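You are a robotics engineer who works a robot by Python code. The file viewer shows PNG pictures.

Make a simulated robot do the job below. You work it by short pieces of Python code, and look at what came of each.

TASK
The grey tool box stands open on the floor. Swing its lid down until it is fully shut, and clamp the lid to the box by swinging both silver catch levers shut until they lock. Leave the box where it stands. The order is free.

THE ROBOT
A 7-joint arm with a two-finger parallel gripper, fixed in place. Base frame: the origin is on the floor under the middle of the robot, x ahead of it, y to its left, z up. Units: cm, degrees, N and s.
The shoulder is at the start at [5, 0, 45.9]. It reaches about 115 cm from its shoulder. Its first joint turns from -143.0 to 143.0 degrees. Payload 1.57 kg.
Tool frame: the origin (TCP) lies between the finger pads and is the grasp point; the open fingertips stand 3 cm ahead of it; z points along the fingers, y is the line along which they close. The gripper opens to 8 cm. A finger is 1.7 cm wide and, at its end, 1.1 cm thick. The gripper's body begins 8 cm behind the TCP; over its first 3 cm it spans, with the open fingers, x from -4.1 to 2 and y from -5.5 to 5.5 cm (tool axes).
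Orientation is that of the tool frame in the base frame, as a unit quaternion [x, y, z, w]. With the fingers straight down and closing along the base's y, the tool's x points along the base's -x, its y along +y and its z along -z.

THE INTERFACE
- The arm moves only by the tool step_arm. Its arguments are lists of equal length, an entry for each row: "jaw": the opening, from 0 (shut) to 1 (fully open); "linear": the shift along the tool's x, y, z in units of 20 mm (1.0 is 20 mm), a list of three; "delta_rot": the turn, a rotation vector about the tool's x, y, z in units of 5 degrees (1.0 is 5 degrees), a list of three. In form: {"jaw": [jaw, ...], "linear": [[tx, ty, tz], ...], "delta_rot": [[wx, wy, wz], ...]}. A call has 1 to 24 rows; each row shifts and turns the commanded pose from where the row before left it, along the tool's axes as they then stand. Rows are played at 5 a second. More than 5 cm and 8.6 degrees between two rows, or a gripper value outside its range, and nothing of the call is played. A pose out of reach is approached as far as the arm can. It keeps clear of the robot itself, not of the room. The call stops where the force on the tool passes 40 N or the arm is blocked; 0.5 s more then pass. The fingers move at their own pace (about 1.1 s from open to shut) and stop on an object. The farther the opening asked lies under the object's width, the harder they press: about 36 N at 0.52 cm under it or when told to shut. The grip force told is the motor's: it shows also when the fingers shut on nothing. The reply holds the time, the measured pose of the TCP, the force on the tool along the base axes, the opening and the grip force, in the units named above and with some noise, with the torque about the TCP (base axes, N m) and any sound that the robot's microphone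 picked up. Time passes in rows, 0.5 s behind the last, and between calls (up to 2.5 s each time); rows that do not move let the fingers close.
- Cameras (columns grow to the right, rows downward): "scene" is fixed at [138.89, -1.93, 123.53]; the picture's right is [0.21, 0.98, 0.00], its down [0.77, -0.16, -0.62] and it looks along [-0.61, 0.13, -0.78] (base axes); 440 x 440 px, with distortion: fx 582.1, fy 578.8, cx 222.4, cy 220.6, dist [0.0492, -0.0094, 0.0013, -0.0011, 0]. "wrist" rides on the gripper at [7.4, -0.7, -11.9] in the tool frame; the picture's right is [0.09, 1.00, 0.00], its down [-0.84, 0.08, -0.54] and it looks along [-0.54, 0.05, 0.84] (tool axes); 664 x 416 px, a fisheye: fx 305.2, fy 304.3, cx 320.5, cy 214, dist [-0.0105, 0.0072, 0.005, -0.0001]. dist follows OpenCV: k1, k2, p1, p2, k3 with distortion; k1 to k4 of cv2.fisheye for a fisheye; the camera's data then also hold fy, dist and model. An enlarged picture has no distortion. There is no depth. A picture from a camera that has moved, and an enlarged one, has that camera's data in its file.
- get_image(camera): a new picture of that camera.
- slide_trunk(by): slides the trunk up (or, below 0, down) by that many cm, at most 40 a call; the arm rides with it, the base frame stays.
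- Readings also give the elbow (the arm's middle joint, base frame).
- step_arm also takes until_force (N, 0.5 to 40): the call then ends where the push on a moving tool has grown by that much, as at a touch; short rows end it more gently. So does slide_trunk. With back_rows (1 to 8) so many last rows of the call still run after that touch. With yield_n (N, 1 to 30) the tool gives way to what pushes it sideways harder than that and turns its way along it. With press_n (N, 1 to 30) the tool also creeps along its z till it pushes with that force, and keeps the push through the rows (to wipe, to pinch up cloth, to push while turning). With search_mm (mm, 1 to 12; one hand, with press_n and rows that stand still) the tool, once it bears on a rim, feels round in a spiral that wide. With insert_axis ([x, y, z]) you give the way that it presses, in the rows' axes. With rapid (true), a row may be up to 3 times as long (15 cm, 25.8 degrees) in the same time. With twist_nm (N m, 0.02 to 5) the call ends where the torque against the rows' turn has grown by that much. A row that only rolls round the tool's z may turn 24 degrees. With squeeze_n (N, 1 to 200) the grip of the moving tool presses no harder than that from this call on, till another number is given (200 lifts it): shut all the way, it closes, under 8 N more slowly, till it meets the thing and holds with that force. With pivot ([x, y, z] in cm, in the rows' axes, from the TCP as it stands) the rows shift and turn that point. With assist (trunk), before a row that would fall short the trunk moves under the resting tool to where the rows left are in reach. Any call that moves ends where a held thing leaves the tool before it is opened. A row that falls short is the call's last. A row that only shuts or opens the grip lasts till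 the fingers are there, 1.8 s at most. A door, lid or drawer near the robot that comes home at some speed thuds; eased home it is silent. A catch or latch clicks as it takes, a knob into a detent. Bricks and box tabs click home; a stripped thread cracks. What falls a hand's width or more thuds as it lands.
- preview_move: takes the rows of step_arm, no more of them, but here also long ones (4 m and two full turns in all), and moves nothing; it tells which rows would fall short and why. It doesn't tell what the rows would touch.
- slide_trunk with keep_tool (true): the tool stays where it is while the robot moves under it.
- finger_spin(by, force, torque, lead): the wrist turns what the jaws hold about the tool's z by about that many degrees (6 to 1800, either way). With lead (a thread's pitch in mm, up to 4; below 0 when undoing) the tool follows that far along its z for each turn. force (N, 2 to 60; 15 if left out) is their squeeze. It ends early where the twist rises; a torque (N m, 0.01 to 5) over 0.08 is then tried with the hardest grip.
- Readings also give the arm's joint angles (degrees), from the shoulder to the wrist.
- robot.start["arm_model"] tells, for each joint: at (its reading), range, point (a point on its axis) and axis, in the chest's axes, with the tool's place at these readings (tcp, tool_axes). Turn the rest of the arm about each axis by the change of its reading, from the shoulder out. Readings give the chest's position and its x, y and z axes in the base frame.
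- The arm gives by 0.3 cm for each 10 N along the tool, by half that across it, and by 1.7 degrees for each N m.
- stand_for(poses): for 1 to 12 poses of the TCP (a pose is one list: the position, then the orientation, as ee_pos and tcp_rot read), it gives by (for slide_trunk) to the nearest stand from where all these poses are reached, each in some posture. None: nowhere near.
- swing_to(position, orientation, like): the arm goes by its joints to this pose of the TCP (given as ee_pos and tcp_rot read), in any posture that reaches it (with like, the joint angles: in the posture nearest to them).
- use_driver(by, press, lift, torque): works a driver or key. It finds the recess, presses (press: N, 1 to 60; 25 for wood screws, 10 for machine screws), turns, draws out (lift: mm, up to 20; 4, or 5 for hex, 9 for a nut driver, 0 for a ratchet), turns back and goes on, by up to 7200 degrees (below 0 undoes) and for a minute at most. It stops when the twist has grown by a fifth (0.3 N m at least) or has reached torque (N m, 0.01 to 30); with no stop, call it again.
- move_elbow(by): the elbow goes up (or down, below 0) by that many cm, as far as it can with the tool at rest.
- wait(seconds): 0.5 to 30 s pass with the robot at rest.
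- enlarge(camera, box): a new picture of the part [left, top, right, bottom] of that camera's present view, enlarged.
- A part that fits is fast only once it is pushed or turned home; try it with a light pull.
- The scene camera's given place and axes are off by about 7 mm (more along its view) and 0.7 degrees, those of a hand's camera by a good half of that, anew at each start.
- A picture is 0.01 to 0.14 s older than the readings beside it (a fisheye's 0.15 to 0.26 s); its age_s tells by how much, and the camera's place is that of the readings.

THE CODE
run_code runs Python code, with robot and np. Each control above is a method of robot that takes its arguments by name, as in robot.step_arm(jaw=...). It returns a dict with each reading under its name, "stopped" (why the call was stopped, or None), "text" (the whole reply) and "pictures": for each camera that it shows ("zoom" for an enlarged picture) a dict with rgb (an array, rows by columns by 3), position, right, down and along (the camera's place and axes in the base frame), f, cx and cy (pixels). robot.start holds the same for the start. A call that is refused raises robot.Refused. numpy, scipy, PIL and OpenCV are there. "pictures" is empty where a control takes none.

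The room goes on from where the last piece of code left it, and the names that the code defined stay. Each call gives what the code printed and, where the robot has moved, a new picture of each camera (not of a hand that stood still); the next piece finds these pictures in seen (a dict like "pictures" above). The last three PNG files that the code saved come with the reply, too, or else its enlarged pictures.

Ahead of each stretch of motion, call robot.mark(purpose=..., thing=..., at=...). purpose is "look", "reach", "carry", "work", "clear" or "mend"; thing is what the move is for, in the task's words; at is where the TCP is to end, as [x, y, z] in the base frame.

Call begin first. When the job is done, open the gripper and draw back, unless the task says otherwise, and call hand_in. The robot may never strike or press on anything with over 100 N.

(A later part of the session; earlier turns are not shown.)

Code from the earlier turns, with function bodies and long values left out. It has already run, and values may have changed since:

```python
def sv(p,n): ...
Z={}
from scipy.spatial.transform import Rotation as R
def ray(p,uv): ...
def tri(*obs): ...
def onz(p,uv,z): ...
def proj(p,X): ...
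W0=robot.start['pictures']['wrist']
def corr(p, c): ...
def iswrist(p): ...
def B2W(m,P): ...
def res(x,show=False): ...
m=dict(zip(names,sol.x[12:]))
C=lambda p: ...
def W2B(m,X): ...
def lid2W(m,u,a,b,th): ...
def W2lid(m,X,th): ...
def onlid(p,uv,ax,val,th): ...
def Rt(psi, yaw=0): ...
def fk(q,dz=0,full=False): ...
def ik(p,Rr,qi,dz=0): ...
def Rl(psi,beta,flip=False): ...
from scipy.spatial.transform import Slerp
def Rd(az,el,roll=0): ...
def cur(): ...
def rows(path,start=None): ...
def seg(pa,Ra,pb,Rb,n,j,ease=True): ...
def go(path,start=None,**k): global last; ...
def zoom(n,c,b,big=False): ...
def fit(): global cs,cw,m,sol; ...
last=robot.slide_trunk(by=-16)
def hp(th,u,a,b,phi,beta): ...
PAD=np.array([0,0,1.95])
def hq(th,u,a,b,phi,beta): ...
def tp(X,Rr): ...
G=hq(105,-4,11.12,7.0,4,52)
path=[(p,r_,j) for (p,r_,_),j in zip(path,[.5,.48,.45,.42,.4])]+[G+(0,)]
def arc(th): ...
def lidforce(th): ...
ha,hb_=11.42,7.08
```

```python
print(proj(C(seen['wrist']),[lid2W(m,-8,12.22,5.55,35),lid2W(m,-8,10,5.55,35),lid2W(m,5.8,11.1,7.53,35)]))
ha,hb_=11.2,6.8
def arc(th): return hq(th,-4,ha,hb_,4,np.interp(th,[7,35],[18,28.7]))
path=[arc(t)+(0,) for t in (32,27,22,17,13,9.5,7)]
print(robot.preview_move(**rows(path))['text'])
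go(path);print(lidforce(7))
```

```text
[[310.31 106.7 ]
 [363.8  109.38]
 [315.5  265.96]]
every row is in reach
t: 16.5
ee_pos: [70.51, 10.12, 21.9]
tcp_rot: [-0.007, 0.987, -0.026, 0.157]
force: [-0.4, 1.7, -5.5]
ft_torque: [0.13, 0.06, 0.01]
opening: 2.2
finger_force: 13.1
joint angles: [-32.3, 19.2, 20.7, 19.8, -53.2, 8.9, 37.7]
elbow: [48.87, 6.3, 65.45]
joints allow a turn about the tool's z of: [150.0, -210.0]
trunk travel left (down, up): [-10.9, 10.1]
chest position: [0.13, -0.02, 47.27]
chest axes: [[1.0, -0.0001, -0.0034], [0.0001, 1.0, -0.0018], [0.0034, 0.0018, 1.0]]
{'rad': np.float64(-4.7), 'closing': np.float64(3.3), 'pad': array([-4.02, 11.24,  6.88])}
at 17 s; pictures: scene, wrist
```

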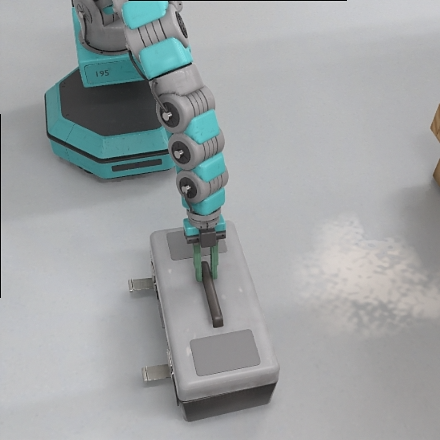

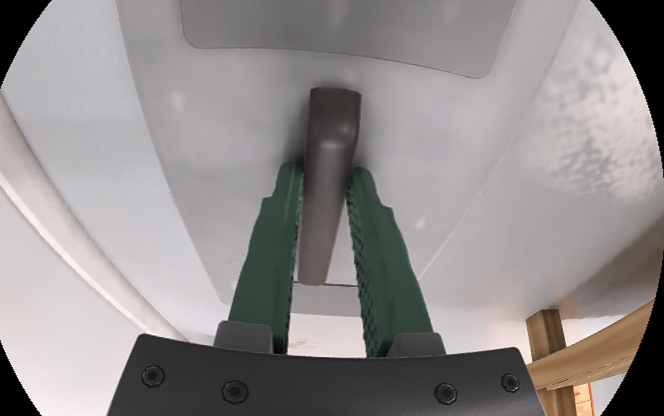

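```python
ha,hb_=11.2,6.85
path=[arc(t)+(0,) for t in np.arange(5.8,-3.1,-1.1)]
go(path,until_force=11);print(lidforce(0))
zoom('y','scene',[120,320,230,430],True);zoom('z','scene',[110,230,200,320],True)
```

```text
t: 18.1
ee_pos: [70.37, 9.46, 21.39]
tcp_rot: [-0.003, 0.988, 0.007, 0.154]
force: [-2.4, -2.7, -4.1]
ft_torque: [-0.06, -0.02, -0.01]
opening: 2.2
finger_force: 13.5
joint angles: [-32.0, 19.1, 22.6, 19.7, -48.1, 8.2, 30.2]
elbow: [48.71, 4.33, 64.74]
joints allow a turn about the tool's z of: [150.0, -200.0]
trunk travel left (down, up): [-10.8, 10.2]
chest position: [0.12, -0.03, 47.26]
chest axes: [[1.0, -0.0005, -0.0031], [0.0005, 1.0, -0.0016], [0.0031, 0.0016, 1.0]]
heard: click
stopped in row 5: the force on the tool changed by as much as was asked; the commanded pose now lies on the row's line, as far along as the tool got
{'rad': np.float64(0.2), 'closing': np.float64(4.9), 'pad': array([-4.18, 10.85,  7.68])}
at 18 s; pictures: scene, wrist, zy.png, zz.png
```

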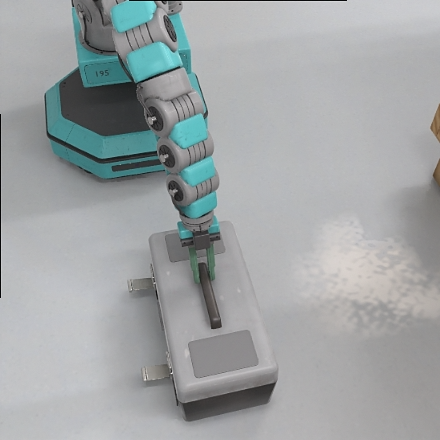

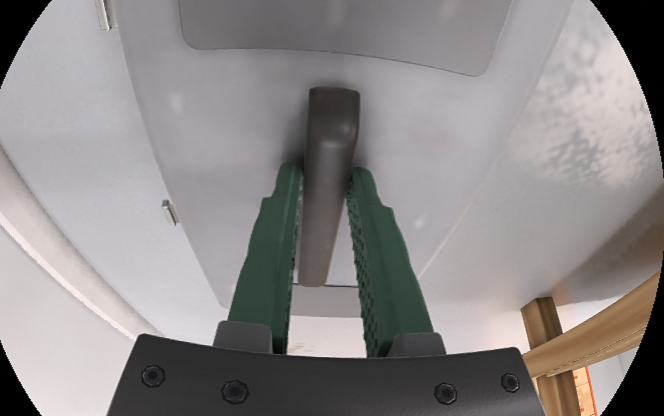

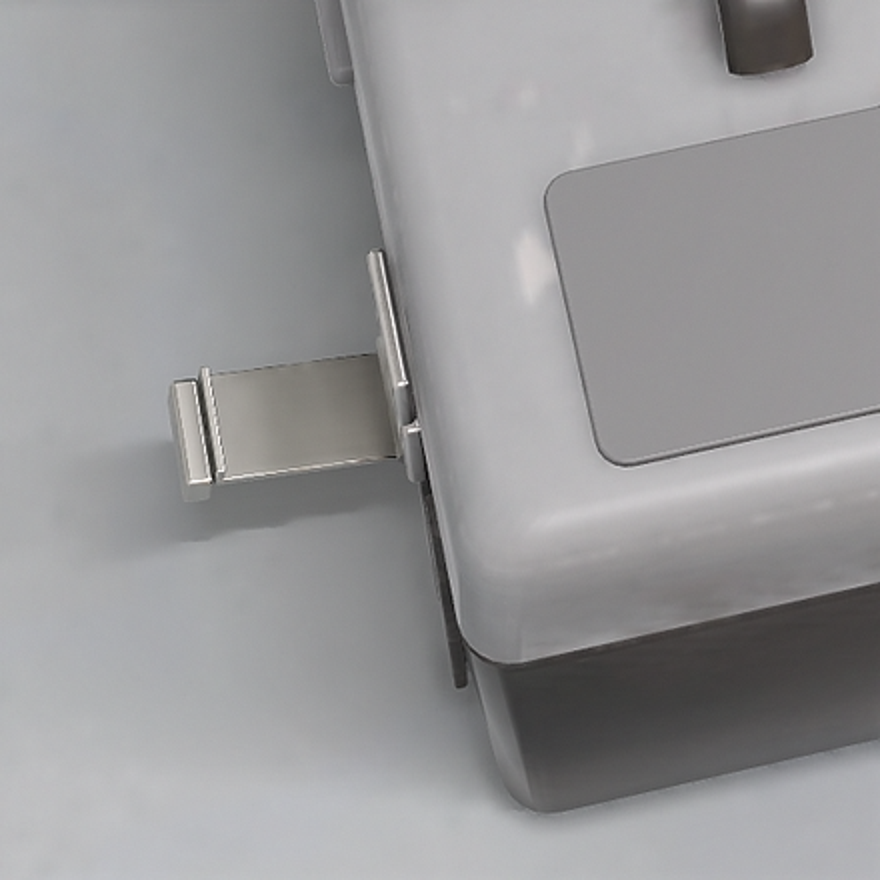

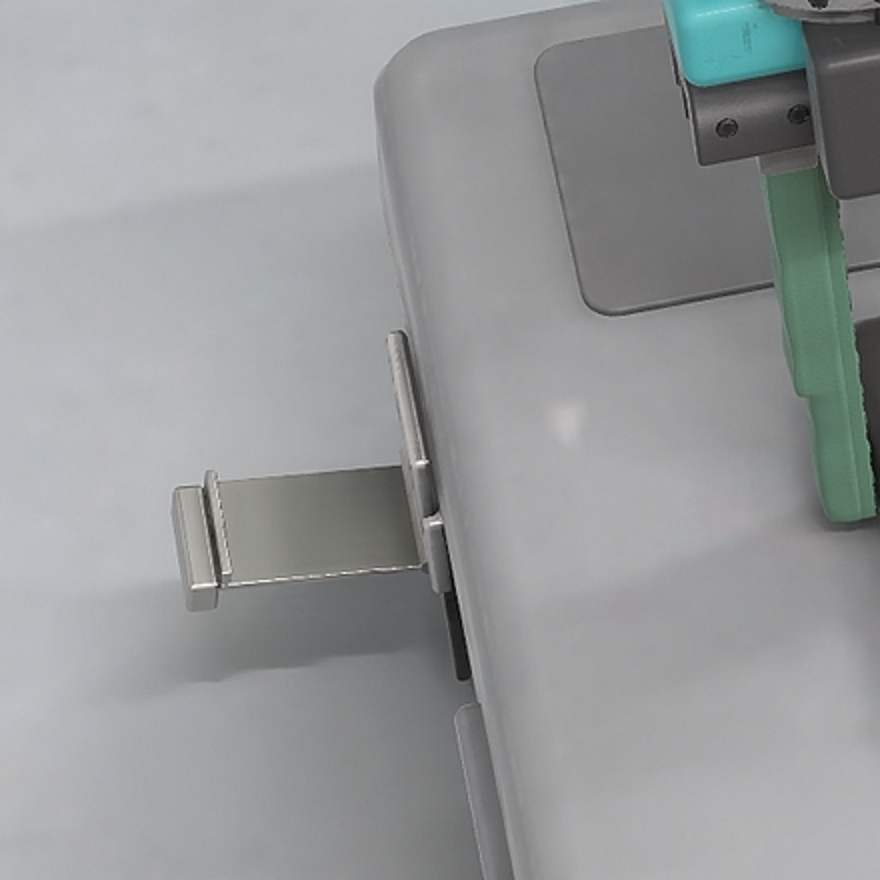

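```python
kk=W2lid(m,B2W(m,[0,m['vk2'],m['zk2']]),105);print(kk)
for th in (0,1,2,3):
    print(th,(proj(C(Z['y']),[lid2W(m,m['s']+k*m['kw'],kk[1],kk[2],th) for k in (-1,1)])*2).ravel(),(proj(C(Z['z']),[lid2W(m,-m['s']+k*m['kw'],kk[1],kk[2],th) for k in (-1,1)])*2).ravel())
print('hooks',(proj(C(Z['y']),[B2W(m,[m['s']+k*m['hw'],m['vh'],m['zh']]) for k in (-1,1)])*2).ravel(),(proj(C(Z['z']),[B2W(m,[-m['s']+k*m['hw'],m['vh'],m['zh']]) for k in (-1,1)])*2).ravel())
print('rim',proj(C(Z['y']),[B2W(m,[m['L']/2,v,m['H']]) for v in (2,6,10)])*2)
zoom('A','wrist',[140,185,200,245]);zoom('B','wrist',[75,0,135,50])
print(proj(C(Z['A']),[B2W(m,[m['s']+k*m['hw'],m['vh'],m['zh']]) for k in (-1,1)]),proj(C(Z['B']),[B2W(m,[-m['s']+k*m['hw'],m['vh'],m['zh']]) for k in (-1,1)]))
```

```text
[ 0.   22.06  2.14]
0 [361.07 259.31 385.26 395.26] [388.19 340.36 411.85 473.29]
1 [361.52 252.34 385.79 388.49] [388.36 330.89 412.07 463.95]
2 [362.24 245.29 386.58 381.64] [388.81 321.35 412.58 454.54]
3 [363.22 238.18 387.64 374.72] [389.55 311.74 413.38 445.05]
hooks [213.54 364.28 229.75 469.37] [229.05 466.2  244.96 569.31]
rim [[554.31 655.74]
 [710.81 621.77]
 [865.84 588.13]]
[[346.94 272.64]
 [420.12 419.51]] [[300.89  97.28]
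 [474.19 445.07]]
at 18 s; pictures: zA.png, zB.png
```

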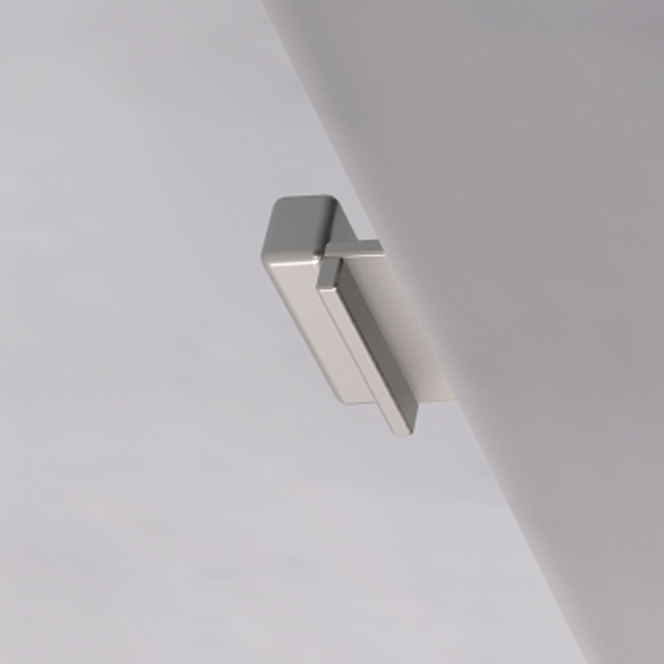

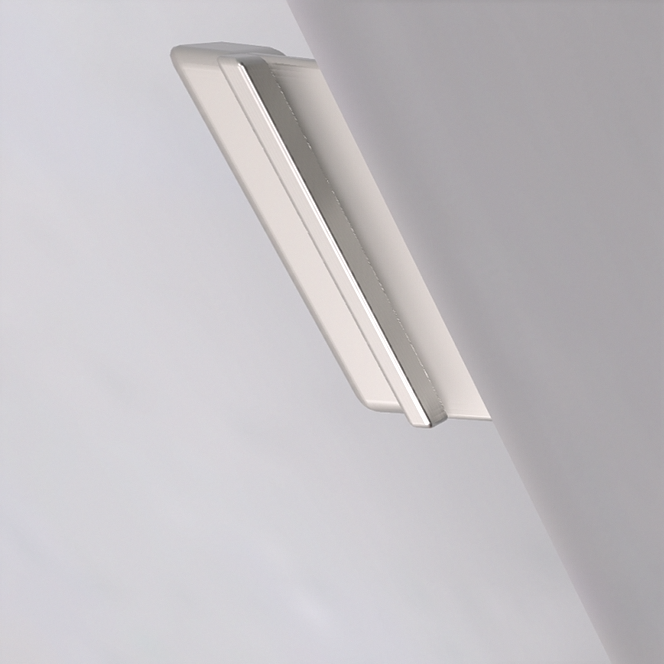

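```python
print('wall',onz(C(W0),(40,230),0),onz(C(W0),(10,110),0))
for nm,obs in [('L2 a',[('y',(102.5,184.5)),('A',(327,290))]),('L2 b',[('y',(110.5,236)),('A',(403,434))]),('L1 a',[('z',(105,236)),('B',(230,64))]),('L1 b',[('z',(113,286.5)),('B',(420,426))])]:
    print(nm,tri(*[(C(Z[n]),uv) for n,uv in obs]))
def onx(p,uv,x):
    o,d=ray(p,uv);return o+d*(x-o[0])/d[0]
x2=B2W(m,[m['s']+m['hw'],m['vh'],0])[0];x1=B2W(m,[-m['s']+m['hw'],m['vh'],0])[0]
print('plate edge L2',[W2B(m,onx(C(Z['c']),uv,x2)) for uv in [(138,256),(142,261),(270,244),(112,265),(112,277),(131,275)]])
print('plate edge L1',[W2B(m,onx(C(Z['b']),uv,x1)) for uv in [(118,196),(122,202),(236,191),(96,204),(96,218),(112,216)]])
xa=B2W(m,[-m['s']-m['hw'],m['vh'],0])[0]
print('wrist L1',[W2B(m,onx(C(Z['h']),uv,xa)) for uv in [(203,291),(222,287),(332,293),(181,286),(228,279)]])
xa=tri((C(Z['y']),(102.5,184.5)),(C(Z['A']),(327,290)))[0][0]
print('wrist L2',[onx(C(Z['A']),uv,xa) for uv in [(327,290),(262,260),(322,260),(276,197),(335,194),(382,252),(380,240)]])
```

```text
wall [100.8  -53.19   0.  ] [ 59.09 -48.43   0.  ]
L2 a (array([85.12, -6.17, 10.75]), [0.0, 0.0])
L2 b (array([88.05, -6.14, 10.76]), [0.01, 0.01])
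L1 a (array([62.31, -6.54, 10.5 ]), [0.12, 0.12])
L1 b (array([65.32, -6.5 , 10.56]), [0.09, 0.09])
plate edge L2 [array([12.76, -5.29, 10.57]), array([12.76, -5.19, 10.09]), array([12.77, -0.64,  9.3 ]), array([12.76, -6.24, 10.27]), array([12.76, -6.34,  9.28]), array([12.76, -5.68,  9.12])]
plate edge L1 [array([-9.77, -5.25, 10.52]), array([-9.77, -5.14, 10.04]), array([-9.76, -0.64,  9.3 ]), array([-9.78, -6.16, 10.24]), array([-9.78, -6.28,  9.23]), array([-9.78, -5.64,  9.16])]
wrist L1 [array([-12.76,  -5.4 ,  10.38]), array([-12.76,  -5.33,   9.84]), array([-12.75,  -2.7 ,   9.44]), array([-12.76,  -6.2 ,  10.1 ]), array([-12.76,  -5.81,   9.01])]
wrist L2 [array([85.12, -6.17, 10.75]), array([85.12, -7.09, 10.35]), array([85.12, -6.39, 10.29]), array([85.12, -7.3 ,  9.32]), array([85.12, -6.62,  9.2 ]), array([85.12, -5.74, 10.09]), array([85.12, -5.83,  9.9 ])]
at 18 s; pictures: none, as the robot has not moved
```

```python
mb=dict(m);mb.update(x0=75.13,y0=-1.07,yaw=0.9)
PV=np.array([-0.65,9.25])
def lev(u,r,n,g):
    t=np.radians(g);u,r,n=np.broadcast_arrays(u,r,n)
    return B2W(mb,np.stack([u,PV[0]-r*np.cos(t)+n*np.sin(t),PV[1]+r*np.sin(t)+n*np.cos(t)],-1))
gu=np.linspace(-1.5,1.5,21)
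LP=np.array([(u,r,-0.1) for u in gu for r in np.linspace(0,5,35)]+[(u,r,n) for u in gu for r in np.linspace(4.95,5.7,6) for n in np.linspace(-.95,.1,7)])
def infinger(X,p,Rr):
    t=Rr.inv().apply(X-p);hy=np.where(t[:,2]<-0.3,1.45,np.where(t[:,2]>2.6,1.1-(t[:,2]-2.6),1.05))
    return (abs(t[:,0])<.82)&(abs(t[:,1])<hy)&(t[:,2]<3)&(t[:,2]>-8)
def simlev(path,u0,off=(0,0,0)):
    g=10;out=[]
    for k in range(1,len(path)):
        c=None
        for p,Rr,_ in seg(*path[k-1][:2],*path[k][:2],5,0,False):
            while g<110:
                I=infinger(lev(LP[:,0]+u0,LP[:,1],LP[:,2],g),p+off,Rr)
                if not I.any():break
                c=LP[I].mean(0);g+=1
        out.append((g,None if c is None else tuple(float(a) for a in np.round(c,1))))
    return out
E=np.array([-0.8,0.75,2.9])
def ep(u,v,z,Rr): return B2W(mb,[u,v,z])-Rr.apply(E),Rr,0
u1=-m['s'];Rn=Rd(55,28)
sw1=[ep(u1-0.4,v,z,Rn) for v,z in [(-8,8.0),(-5.4,8.0),(-5.1,9.2),(-4.9,10.5),(-4.6,11.7),(-4.0,12.8),(-3.2,13.7),(-2.4,14.2),(-1.6,14.4)]]
for off in [(0,0,0),(0,0,.4),(0,0,-.4),(0,-.4,.3)]: print(off,simlev(sw1,u1,off))
from scipy.interpolate import PchipInterpolator
from scipy.spatial.transform import RotationSpline
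def smooth(keys,n):
    P=np.array([k[0] for k in keys]);Rs=R.concatenate([k[1] for k in keys])
    d=np.r_[0,np.cumsum([max(np.linalg.norm(P[i+1]-P[i])/3.5,np.degrees((Rs[i].inv()*Rs[i+1]).magnitude())/6.5) for i in range(len(P)-1)])]
    s=np.arange(1,n+1)/n;s=(0.5*s+0.5*(3*s**2-2*s**3))*d[-1];s[-1]=d[-1]
    pp=PchipInterpolator(d,P)(s);rr=Slerp(d,Rs)(s);jj=np.interp(s,d,[k[2] for k in keys])
    return [(pp[i],rr[i],jj[i]) for i in range(n)]
p,Rc=cur()
keys=[(p,Rc,.42),(p+[-.6,-.1,2.2],Rc,.42),tp([68.5,3,22.5],Rl(-22,20))+(.15,),tp([65.5,-6.5,19],Rl(-42,24)*R.from_euler('z',0,degrees=True))+(0,),ep(u1-0.9,-8.6,12.5,Rl(-52,28)),ep(u1-1.4,-8.3,8.6,Rl(-56,30))]
print(Rl(-56,30).as_matrix(),Rn.as_matrix())
Rn=Rl(-56,30)
for e_ in [(-.8,-1,2.8),(.8,-1,2.8),(-.8,1,2.8),(.8,1,2.8),(7.4,-.7,-11.9)]: print(e_,Rn.apply(np.array(e_)-[0,0,3]))
```

```text
(0, 0, 0) [(10, None), (19, (-1.5, 5.7, -1.0)), (31, (-1.2, 5.4, -0.9)), (44, (-1.0, 5.1, -1.0)), (59, (-0.8, 5.0, -1.0)), (72, (-0.6, 5.1, -1.0)), (82, (-0.6, 5.2, -0.9)), (91, (-0.4, 5.1, -1.0))]
(0, 0, 0.4) [(10, None), (22, (-1.4, 5.6, -1.0)), (35, (-1.2, 5.3, -1.0)), (48, (-0.8, 5.0, -0.9)), (61, (-0.5, 5.2, -1.0)), (73, (-0.5, 5.4, -1.0)), (82, (-0.5, 5.6, -1.0)), (91, (-0.4, 5.6, -1.0))]
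(0, 0, -0.4) [(10, None), (15, (-1.5, 5.7, -1.0)), (28, (-1.4, 5.5, -0.9)), (41, (-1.0, 5.0, -1.0)), (55, (-0.9, 5.0, -1.0)), (69, (-0.8, 5.0, -1.0)), (80, (-0.7, 5.0, -1.0)), (89, (-0.8, 5.0, -1.0))]
(0, -0.4, 0.3) [(10, None), (19, (-1.2, 5.6, -0.9)), (32, (-1.1, 5.4, -1.0)), (44, (-0.7, 5.2, -1.0)), (57, (-0.6, 5.4, -0.9)), (69, (-0.5, 5.6, -1.0)), (78, (-0.5, 5.6, -1.0)), (87, (-0.4, 5.6, -1.0))]
[[-0.87 -0.    0.5 ]
 [ 0.41  0.56  0.72]
 [-0.28  0.83 -0.48]] [[-0.27 -0.82  0.51]
 [-0.38  0.57  0.72]
 [-0.88  0.   -0.47]]
(-0.8, -1, 2.8) [ 0.6  -1.03 -0.51]
(0.8, -1, 2.8) [-0.79 -0.37 -0.96]
(-0.8, 1, 2.8) [0.59 0.09 1.15]
(0.8, 1, 2.8) [-0.79  0.75  0.7 ]
(7.4, -0.7, -11.9) [-13.84  -8.06   4.57]
at 18 s; pictures: none, as the robot has not moved
```

```python
E=np.array([0.8,0.8,2.9]);Rn=Rl(-55,32)
prof=[(-8,8.2),(-5.3,7.9),(-5.0,9.2),(-4.9,10.5),(-4.6,11.7),(-4.0,12.8),(-3.2,13.7),(-2.4,14.25),(-1.6,14.45)]
sw1=[ep(u1-0.3,v,z,Rn) for v,z in prof]
for off in [(0,0,0),(0,0,.4),(0,0,-.4),(0,-.4,.3)]: print(off,simlev(sw1,u1,off))
p,Rc=cur()
keys=[(p,Rc,.42),(p+[-.6,-.1,2.0],Rc,.42),tp([68.8,3,22],Rl(-20,22))+(.15,),tp([65.5,-6,19],Rl(-40,27))+(0,),ep(u1-0.6,-8.8,13,Rl(-51,31)),ep(u1-0.6,-8.6,8.4,Rn)]
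path=[(p,Rc,.42)]+smooth(keys,16)
print(np.array([W2B(mb,a+b.apply(E)) for a,b,_ in path]))
print(robot.preview_move(**rows(path+sw1[1::2]+sw1[-1:]))['text'])
rr=rows(path);print(np.linalg.norm(rr['linear'],axis=1).max()*2,np.linalg.norm(rr['delta_rot'],axis=1).max()*5)
```

```text
(0, 0, 0) [(10, None), (22, (-0.4, 5.7, -0.9)), (34, (0.8, 5.2, -1.0)), (46, (-0.2, 5.1, -0.9)), (60, (-0.4, 5.1, -1.0)), (72, (-0.4, 5.4, -0.9)), (82, (-0.4, 5.6, -1.0)), (90, (-0.3, 5.3, -1.0))]
(0, 0, 0.4) [(11, (-0.2, 5.6, -0.9)), (25, (-0.4, 5.6, -0.9)), (37, (-0.2, 5.4, -1.0)), (50, (-0.4, 5.1, -1.0)), (62, (-0.4, 5.4, -1.0)), (74, (-0.4, 5.7, -1.0)), (82, (-0.3, 5.6, -0.9)), (91, (-0.3, 5.6, -1.0))]
(0, 0, -0.4) [(10, None), (18, (-0.5, 5.6, -0.9)), (30, (-0.3, 5.5, -1.0)), (43, (-0.2, 5.0, -1.0)), (57, (-0.3, 5.0, -0.9)), (70, (-0.3, 5.0, -1.0)), (81, (-0.4, 5.1, -0.9)), (90, (-0.4, 5.1, -0.9))]
(0, -0.4, 0.3) [(10, None), (22, (-0.1, 5.7, -0.9)), (34, (-0.4, 5.6, -1.0)), (46, (-0.4, 5.4, -0.9)), (58, (-0.4, 5.6, -1.0)), (69, (-0.3, 5.7, -1.0)), (78, (-0.3, 5.6, -1.0)), (86, (-0.2, 5.6, -1.0))]
[[ -4.47  11.44  18.39]
 [ -4.88  11.4   19.95]
 [ -5.29  11.26  20.67]
 [ -5.67  10.51  21.14]
 [ -6.06   9.    21.55]
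 [ -6.5    6.96  21.88]
 [ -7.07   4.88  22.09]
 [ -7.9    2.65  21.9 ]
 [ -8.9    0.11  21.19]
 [ -9.86  -2.34  20.17]
 [-10.58  -4.38  19.05]
 [-11.19  -6.41  17.37]
 [-11.66  -8.06  15.33]
 [-11.86  -8.79  13.34]
 [-11.88  -8.77  11.5 ]
 [-11.88  -8.7    9.8 ]
 [-11.87  -8.6    8.4 ]]
every row is in reach
3.085775993173024 5.393831786765136
at 18 s; pictures: scene, wrist
```

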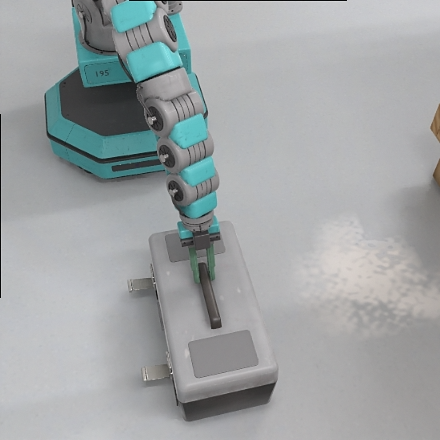

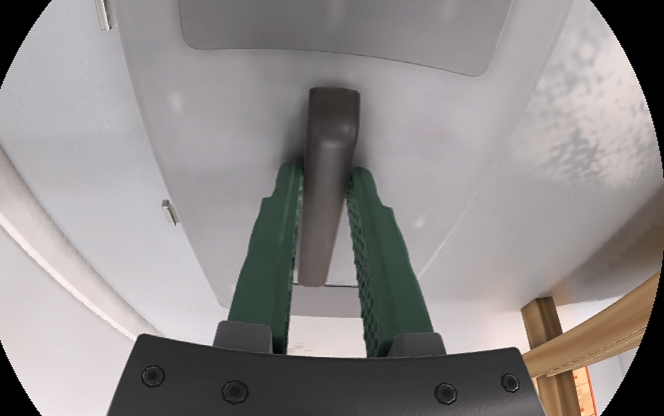

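```python
robot.mark(purpose='clear',thing='lid',at=[float(a) for a in p+[0,-0.1,-0.25]])
go([(p+[0,-0.12,-0.25],Rc,0),(p+[0,-0.12,-0.25],Rc,0.42)])
p,Rc=cur()
keys[0]=(p,Rc,.42)
path=smooth(keys,15)
robot.mark(purpose='reach',thing='near catch lever',at=[float(a) for a in path[-1][0]])
go(path)
zoom('C','wrist',[250,30,450,200]);zoom('D','scene',[100,240,190,330],True)
```

```text
t: 19.1
ee_pos: [70.73, 9.57, 21.21]
tcp_rot: [-0.001, 0.988, 0.01, 0.153]
force: [-0.8, 0.7, 0.8]
ft_torque: [-0.04, 0.03, 0.03]
opening: 3.38
finger_force: 0.0
joint angles: [-32.3, 19.3, 23.0, 19.5, -46.4, 8.1, 28.5]
elbow: [48.75, 4.39, 64.67]
joints allow a turn about the tool's z of: [150.0, -200.0]
trunk travel left (down, up): [-10.8, 10.2]
chest position: [0.1, -0.02, 47.27]
chest axes: [[1.0, 0.0002, -0.0027], [-0.0002, 1.0, -0.0015], [0.0027, 0.0015, 1.0]]
t: 22.9
ee_pos: [62.34, -12.48, 9.07]
tcp_rot: [0.129, 0.851, 0.445, 0.247]
force: [0.3, 0.2, 0.1]
ft_torque: [-0.04, -0.02, 0.01]
opening: 0.0
finger_force: 4.1
joint angles: [0.2, 31.5, 28.2, 15.3, 62.6, 25.1, -85.9]
elbow: [41.45, -24.76, 43.84]
joints allow a turn about the tool's z of: [260.0, -90.0]
trunk travel left (down, up): [-10.8, 10.2]
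chest position: [0.07, -0.06, 47.31]
chest axes: [[1.0, 0.0, -0.0024], [0.0, 1.0, 0.0005], [0.0024, -0.0005, 1.0]]
at 23 s; pictures: scene, wrist, zC.png, zD.png
```

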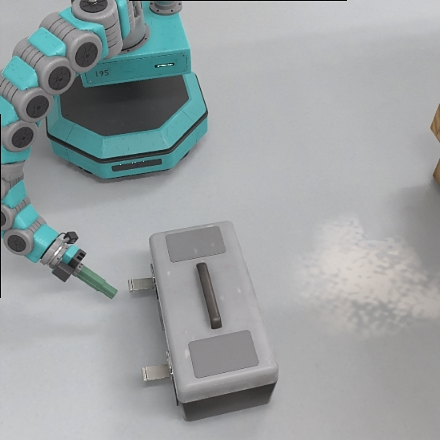

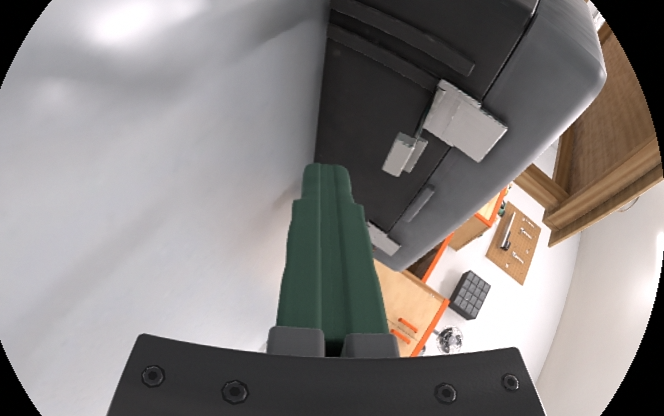

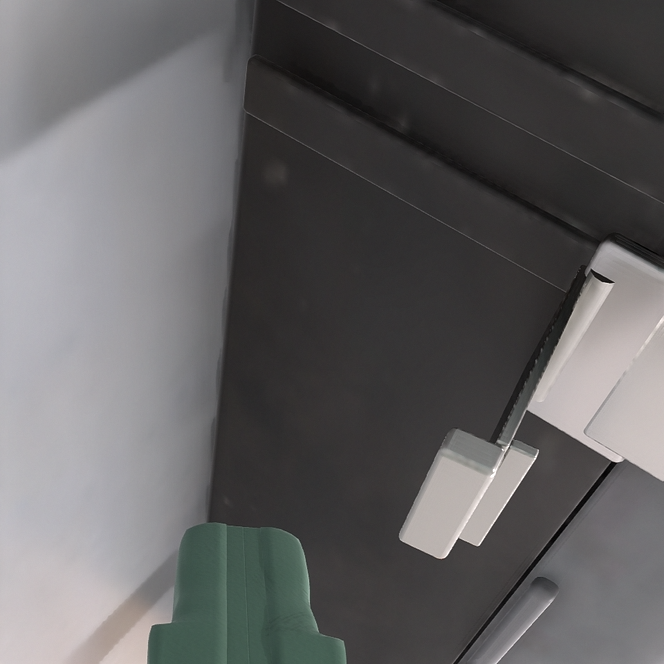

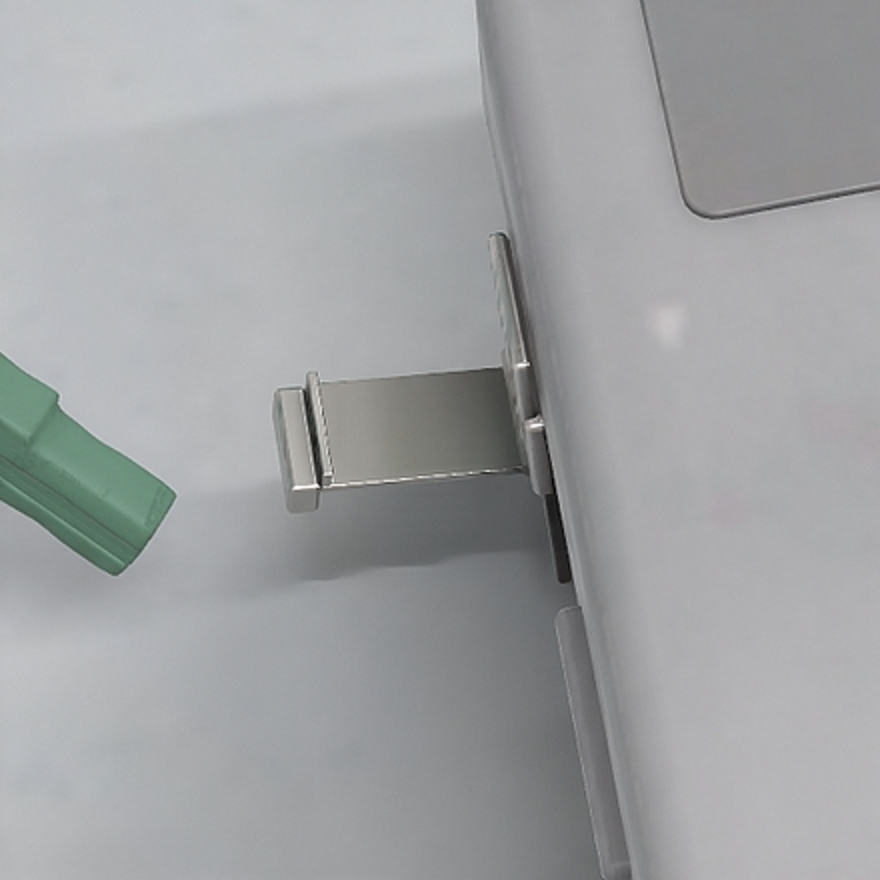

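```python
zoom('E','wrist',[400,20,560,180])
for nm,a,b in [('hook a',(156,187),(537,450)),('hook b',(163.5,237),(478,545)),('blk top a',(138.5,195),(494,472)),('blk top b',(144.5,244),(443,559)),('blk low b',(144.5,256),(399,538))]:
    X,e=tri((C(Z['D']),a),(C(Z['C']),b));print(nm,W2B(mb,X),e)
xa=tri((C(Z['D']),(156,187)),(C(Z['C']),(537,450)))[0][0]
print('pivot',W2B(mb,onx(C(Z['C']),(598,276),xa)),W2B(mb,onx(C(Z['C']),(598,276),xa-.2)))
print('E',W2B(mb,cur()[0]+cur()[1].apply(E)))
print('tip',W2B(mb,tri((C(Z['D']),(87,246)),(C(Z['C']),(290,532)))[0]))
print(W2B(mb,lev(u1-1.5,np.array([5.7,5.7]),np.array([.1,-.95]),10)))
```

```text
hook a [-12.82  -4.91  10.75] [0.24, 0.24]
hook b [-9.82 -4.98 10.83] [0.18, 0.18]
blk top a [-12.78  -5.81  10.4 ] [0.22, 0.22]
blk top b [-9.92 -5.89 10.43] [0.22, 0.22]
blk low b [-9.88 -6.02  9.43] [0.21, 0.21]
pivot [-12.74   0.35   9.64] [-12.95   0.07   9.68]
E [-12.05  -8.4    8.09]
tip [-11.92  -8.68   8.11]
[[-12.77  -6.25  10.34]
 [-12.77  -6.43   9.3 ]]
at 23 s; pictures: zE.png
```

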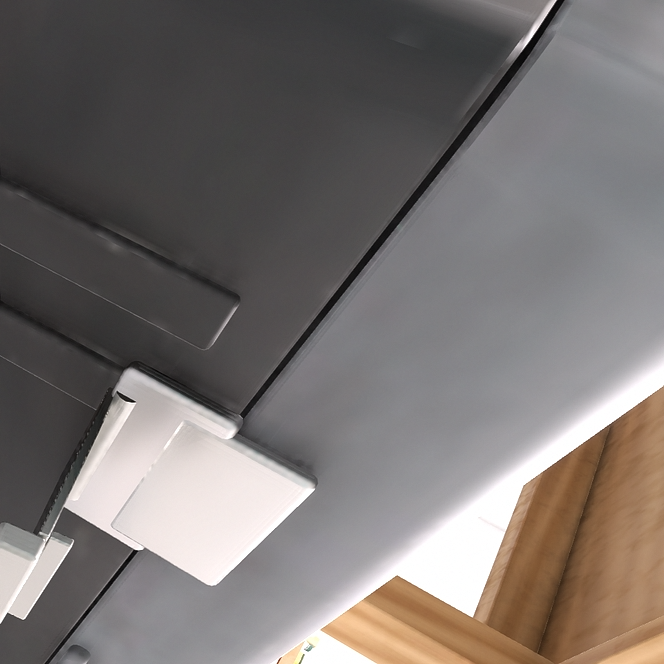

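```python
sw1=[ep(u1-0.3,v+0.4,z+0.05,Rn) for v,z in [(-7.2,7.9),(-5.5,7.95),(-5.0,9.2),(-4.9,10.5),(-4.6,11.7),(-4.1,12.65)]]
robot.mark(purpose='work',thing='near catch lever',at=[float(a) for a in ep(u1-0.3,-1.2,14.4,Rn)[0]])
go(sw1);print('E',W2B(mb,cur()[0]+cur()[1].apply(E)))
zoom('F','wrist',[250,60,410,210]);zoom('G','scene',[100,240,190,330],True)
```

```text
t: 24.6
ee_pos: [62.77, -7.8, 13.79]
tcp_rot: [0.125, 0.852, 0.447, 0.243]
force: [0.6, -0.4, -1.7]
ft_torque: [-0.05, 0.04, 0.02]
opening: 0.0
finger_force: 3.9
joint angles: [0.2, 27.3, 29.6, 18.9, 56.5, 21.2, -88.1]
elbow: [41.21, -24.03, 49.16]
joints allow a turn about the tool's z of: [270.0, -90.0]
trunk travel left (down, up): [-10.8, 10.2]
chest position: [0.08, -0.05, 47.31]
chest axes: [[1.0, 0.0002, -0.0025], [-0.0002, 1.0, 0.0004], [0.0025, -0.0004, 1.0]]
E [-11.58  -3.72  12.81]
at 25 s; pictures: scene, wrist, zF.png, zG.png
```

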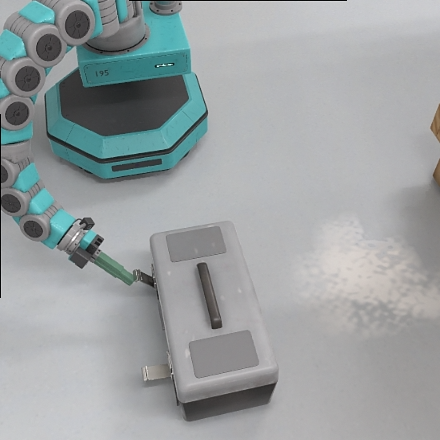

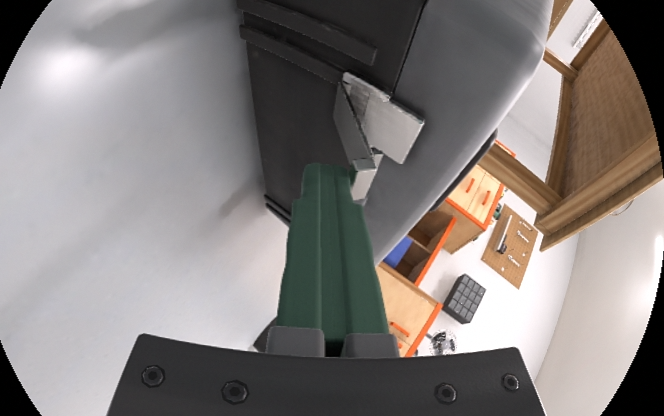

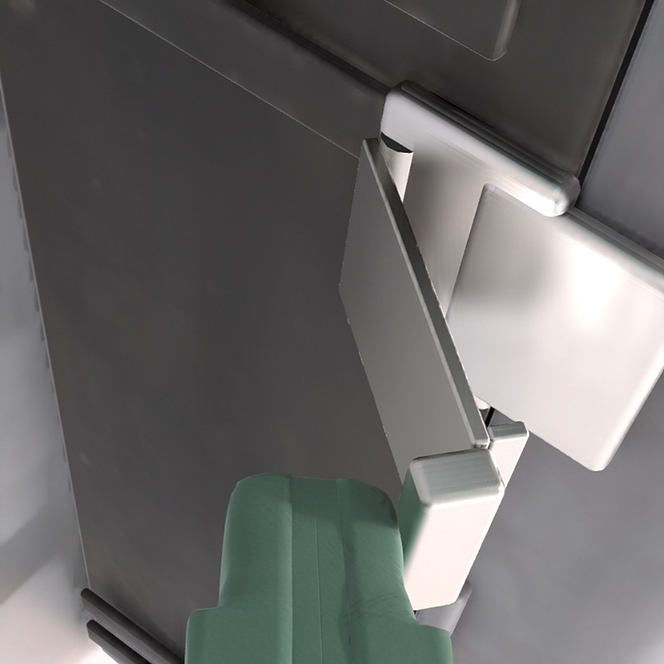

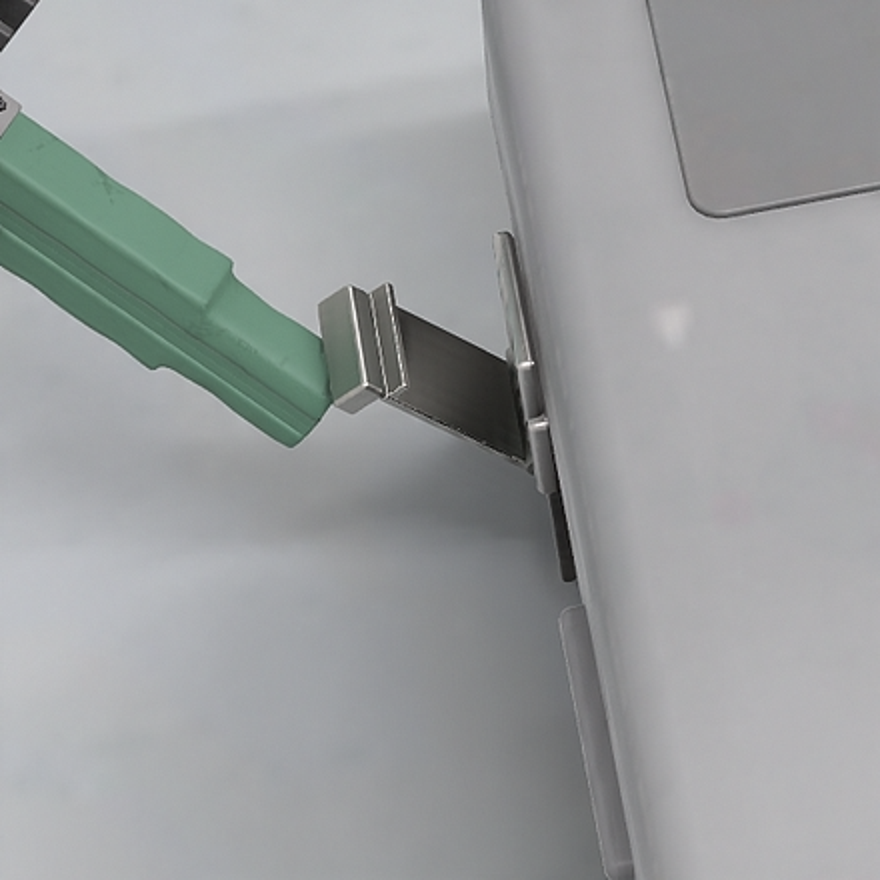

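```python
for nm,obs in [('pivot',[('E',(124,397)),('F',(396,146))]),('keeper top b',[('E',(212,585)),('F',(598,470)),('G',(263,183))]),('hook a',[('F',(527,431)),('G',(195,142))]),('blk top a',[('F',(503,489)),('G',(175.5,143.5))]),('blk low a',[('F',(420,499)),('G',(159.5,152))]),('plate corner',[('E',(231,438)),('F',(556,215))])]:
    for oo in ([obs,obs[:2]] if len(obs)>2 else [obs]):
        X,e=tri(*[(C(Z[n]),uv) for n,uv in oo]);print(nm,W2B(mb,X),e)
```

```text
pivot [-12.1    1.28   9.57] [0.01, 0.01]
keeper top b [-9.3   0.13 14.6 ] [0.1, 0.33, 0.29]
keeper top b [-8.23  1.31 14.69] [0.02, 0.02]
hook a [-12.69  -2.65  14.03] [0.25, 0.25]
blk top a [-12.64  -3.55  14.27] [0.25, 0.25]
blk low a [-12.76  -4.39  13.59] [0.21, 0.21]
plate corner [-12.64   1.14  12.4 ] [0.03, 0.03]
at 25 s; pictures: none, as the robot has not moved
```

```python
path=[ep(u1-0.2,v,z,Rn) for v,z in [(-3.27,13.55),(-2.63,14.25),(-1.98,14.65),(-1.5,14.75),(-1.1,14.72),(-0.8,14.62)]]
go(path,until_force=18);print('E',W2B(mb,cur()[0]+cur()[1].apply(E)))
zoom('H','wrist',[250,60,410,210]);zoom('I','scene',[100,240,190,330],True)
```

```text
t: 26.7
ee_pos: [62.71, -4.92, 15.6]
tcp_rot: [0.125, 0.855, 0.441, 0.243]
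force: [-1.6, -2.0, -1.7]
ft_torque: [-0.05, 0.05, 0.02]
opening: 0.0
finger_force: 4.2
joint angles: [3.0, 25.5, 27.8, 21.4, 58.4, 18.6, -92.0]
elbow: [41.2, -23.63, 50.87]
joints allow a turn about the tool's z of: [270.0, -80.0]
trunk travel left (down, up): [-10.8, 10.2]
chest position: [0.07, -0.06, 47.34]
chest axes: [[1.0, -0.0001, -0.0024], [0.0001, 1.0, 0.0004], [0.0024, -0.0004, 1.0]]
E [-11.59  -0.85  14.58]
at 27 s; pictures: scene, wrist, zH.png, zI.png
```

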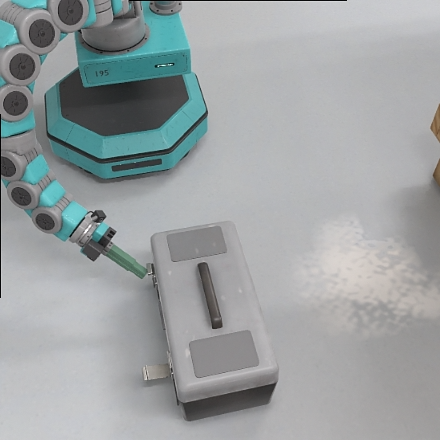

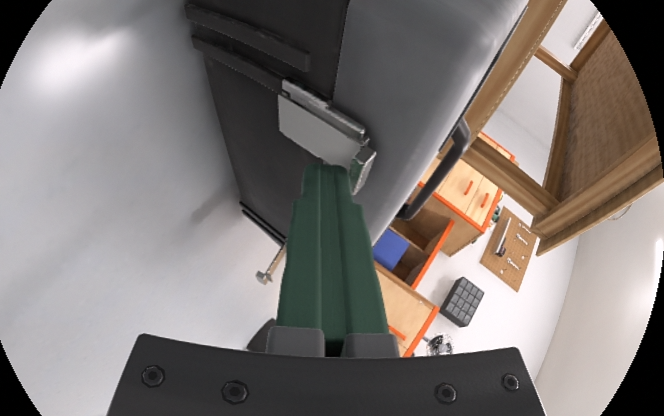

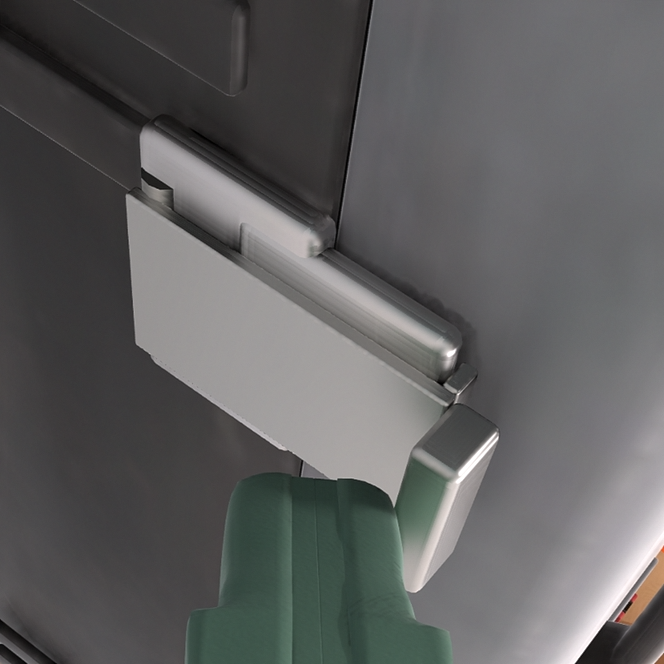

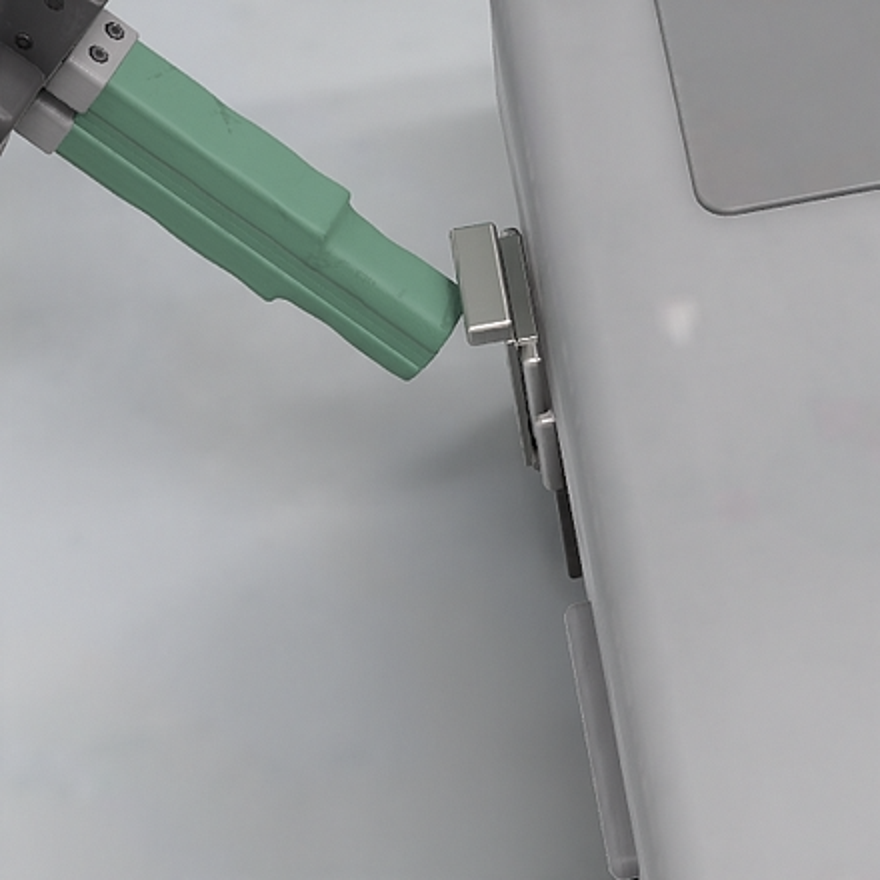

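```python
def onu(p,uv,u):
    o,d=ray(C(p),uv);A=W2B(mb,o);D=W2B(mb,o+d)-A
    return A+D*(u-A[0])/D[0]
def ang(p,a,b,u):
    A,B=onu(p,a,u),onu(p,b,u);return A,B,round(np.degrees(np.arctan2(B[2]-A[2],-(B[1]-A[1]))),1)
print('lever',ang(Z['H'],(127,194),(449,404),-12.7))
print('mount',ang(Z['H'],(150,124),(312,236),-13.45))
print('keeper',ang(Z['H'],(330,262),(445,342),-13.1))
print('lever F',ang(Z['F'],(365,141),(476,443),-12.7))
print('scene lever',ang(Z['I'],(263.5,232),(254.5,173),-9.8))
zoom('J','wrist',[325,105,395,175]);zoom('K','scene',[135,255,175,295],True)
```

```text
lever (array([-12.7 ,   0.22,   9.4 ]), array([-12.7 ,   0.23,  14.87]), np.float64(90.1))
mount (array([-13.45,   0.81,   9.35]), array([-13.45,   0.68,  12.21]), np.float64(87.5))
keeper (array([-13.1 ,   0.78,  12.47]), array([-13.1 ,   0.7 ,  14.39]), np.float64(87.4))
lever F (array([-12.7 ,   0.44,   9.49]), array([-12.7 ,  -2.95,  13.7 ]), np.float64(51.2))
scene lever (array([-9.8 , -0.43,  9.35]), array([-9.8 , -0.39, 14.49]), np.float64(90.4))
at 27 s; pictures: zJ.png, zK.png
```

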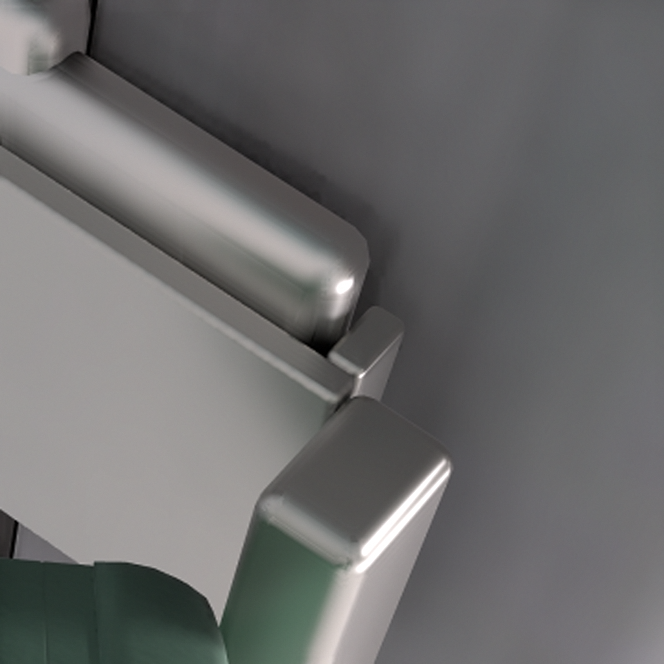

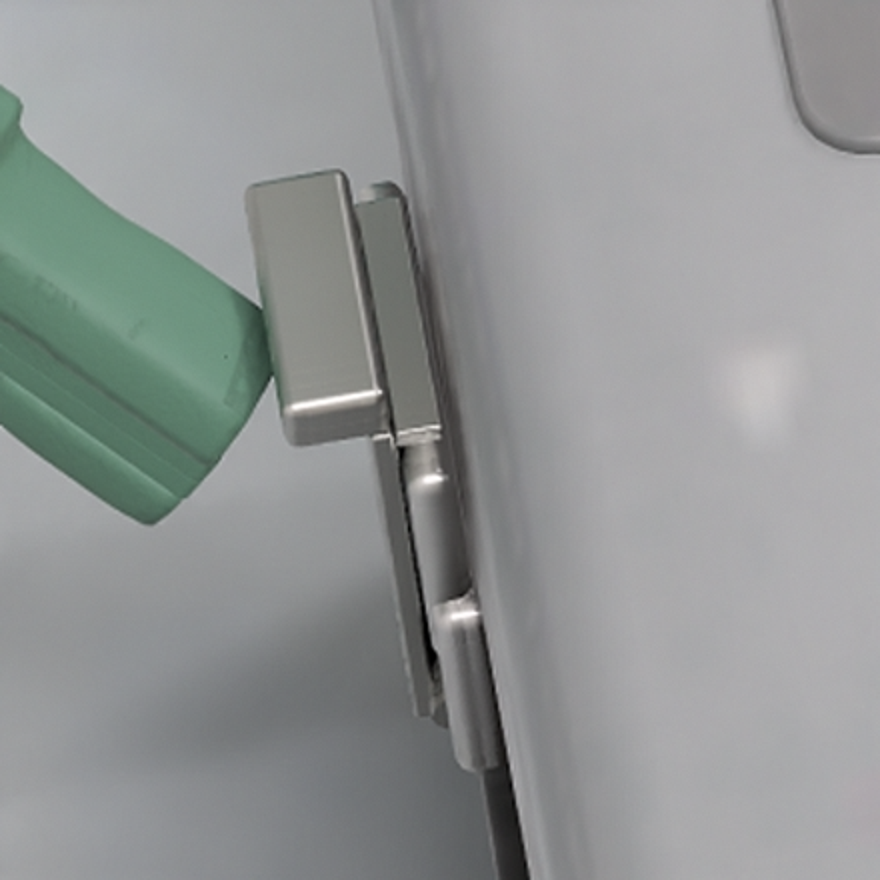

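```python
u2=m['s']
zoom('L','scene',[125,335,200,410])
print(proj(C(Z['L']),[B2W(mb,[u2+k*1.5,m['vh'],m['zh']]) for k in (-1,1)]))
prof2=[(-8.4,7.9),(-4.6,7.6),(-4.4,9.0),(-4.4,10.4),(-4.2,11.7),(-3.7,12.8),(-3.27,13.55),(-2.63,14.25),(-1.98,14.65),(-1.1,14.7)]
for psi,beta in ((-50,45),(-50,50),(-45,50),(-40,50),(-45,55),(-40,55),(-35,55)):
    Rf=Rl(psi,beta)
    keys=[cur()+(0,),ep(u1+0.2,-3.8,14.2,Rn),ep(0,-8.2,11,Rl((psi-55)/2,(beta+32)/2)),ep(u2-1.5,-8.6,7.9,Rf)]
    sw2=[ep(u2-0.3,v,z,Rf) for v,z in prof2]
    print(psi,beta,robot.preview_move(**rows(smooth(keys,11)+sw2[1:]))['text'])
```

```text
[[120.51 180.66]
 [133.49 257.96]]
-50 45 every row is in reach
-50 50 every row is in reach
-45 50 every row is in reach
-40 50 every row is in reach
-45 55 every row is in reach
-40 55 every row is in reach
-35 55 every row is in reach
at 27 s; pictures: scene, wrist, zL.png
```

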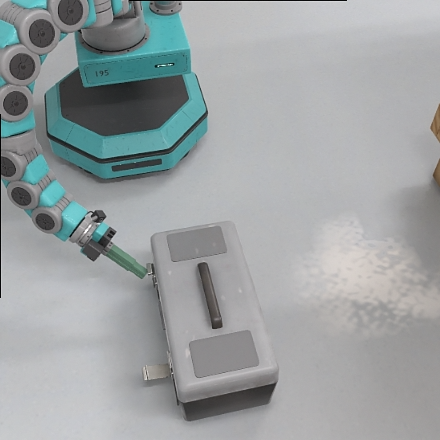

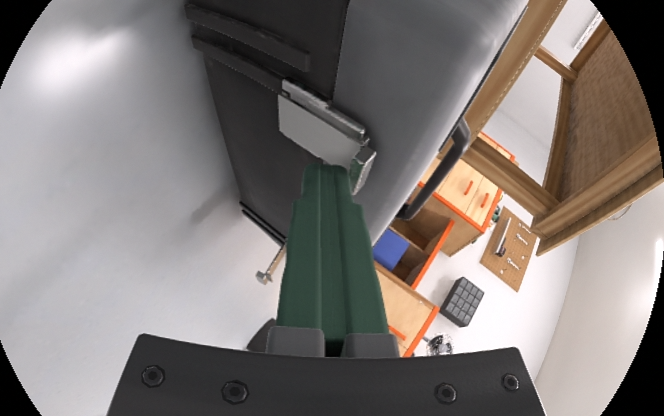

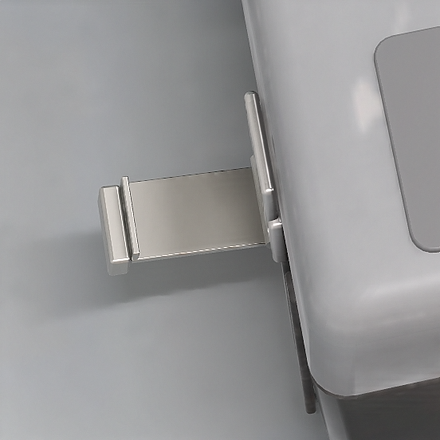

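```python
Rf=Rl(-49,47)
keys=[cur()+(0,),ep(u1-0.1,-3.6,14.0,Rn),ep(0,-7.8,11,Rl(-52,40)),ep(u2-1.2,-8.4,7.7,Rf)]
path=smooth(keys,12)
robot.mark(purpose='reach',thing='far catch lever',at=[float(a) for a in path[-1][0]])
go(path);print('E',W2B(mb,cur()[0]+cur()[1].apply(E)))
zoom('M','wrist',[270,50,450,210]);zoom('N','scene',[105,325,195,415],True);zoom('O','scene',[135,255,175,295],True)
```

```text
t: 29.8
ee_pos: [83.84, -11.8, 8.75]
tcp_rot: [0.165, 0.832, 0.385, 0.363]
force: [0.4, 0.4, 0.7]
ft_torque: [0.05, 0.0, 0.0]
opening: 0.0
finger_force: 4.0
joint angles: [8.6, 35.7, 10.8, 8.0, 93.5, 19.6, -73.9]
elbow: [50.34, -18.83, 38.29]
joints allow a turn about the tool's z of: [250.0, -100.0]
trunk travel left (down, up): [-10.8, 10.2]
chest position: [0.11, -0.05, 47.36]
chest axes: [[1.0, -0.0001, -0.0031], [0.0001, 1.0, 0.0003], [0.0031, -0.0003, 1.0]]
E [10.15 -8.42  7.7 ]
at 30 s; pictures: scene, wrist, zM.png, zN.png, zO.png
```

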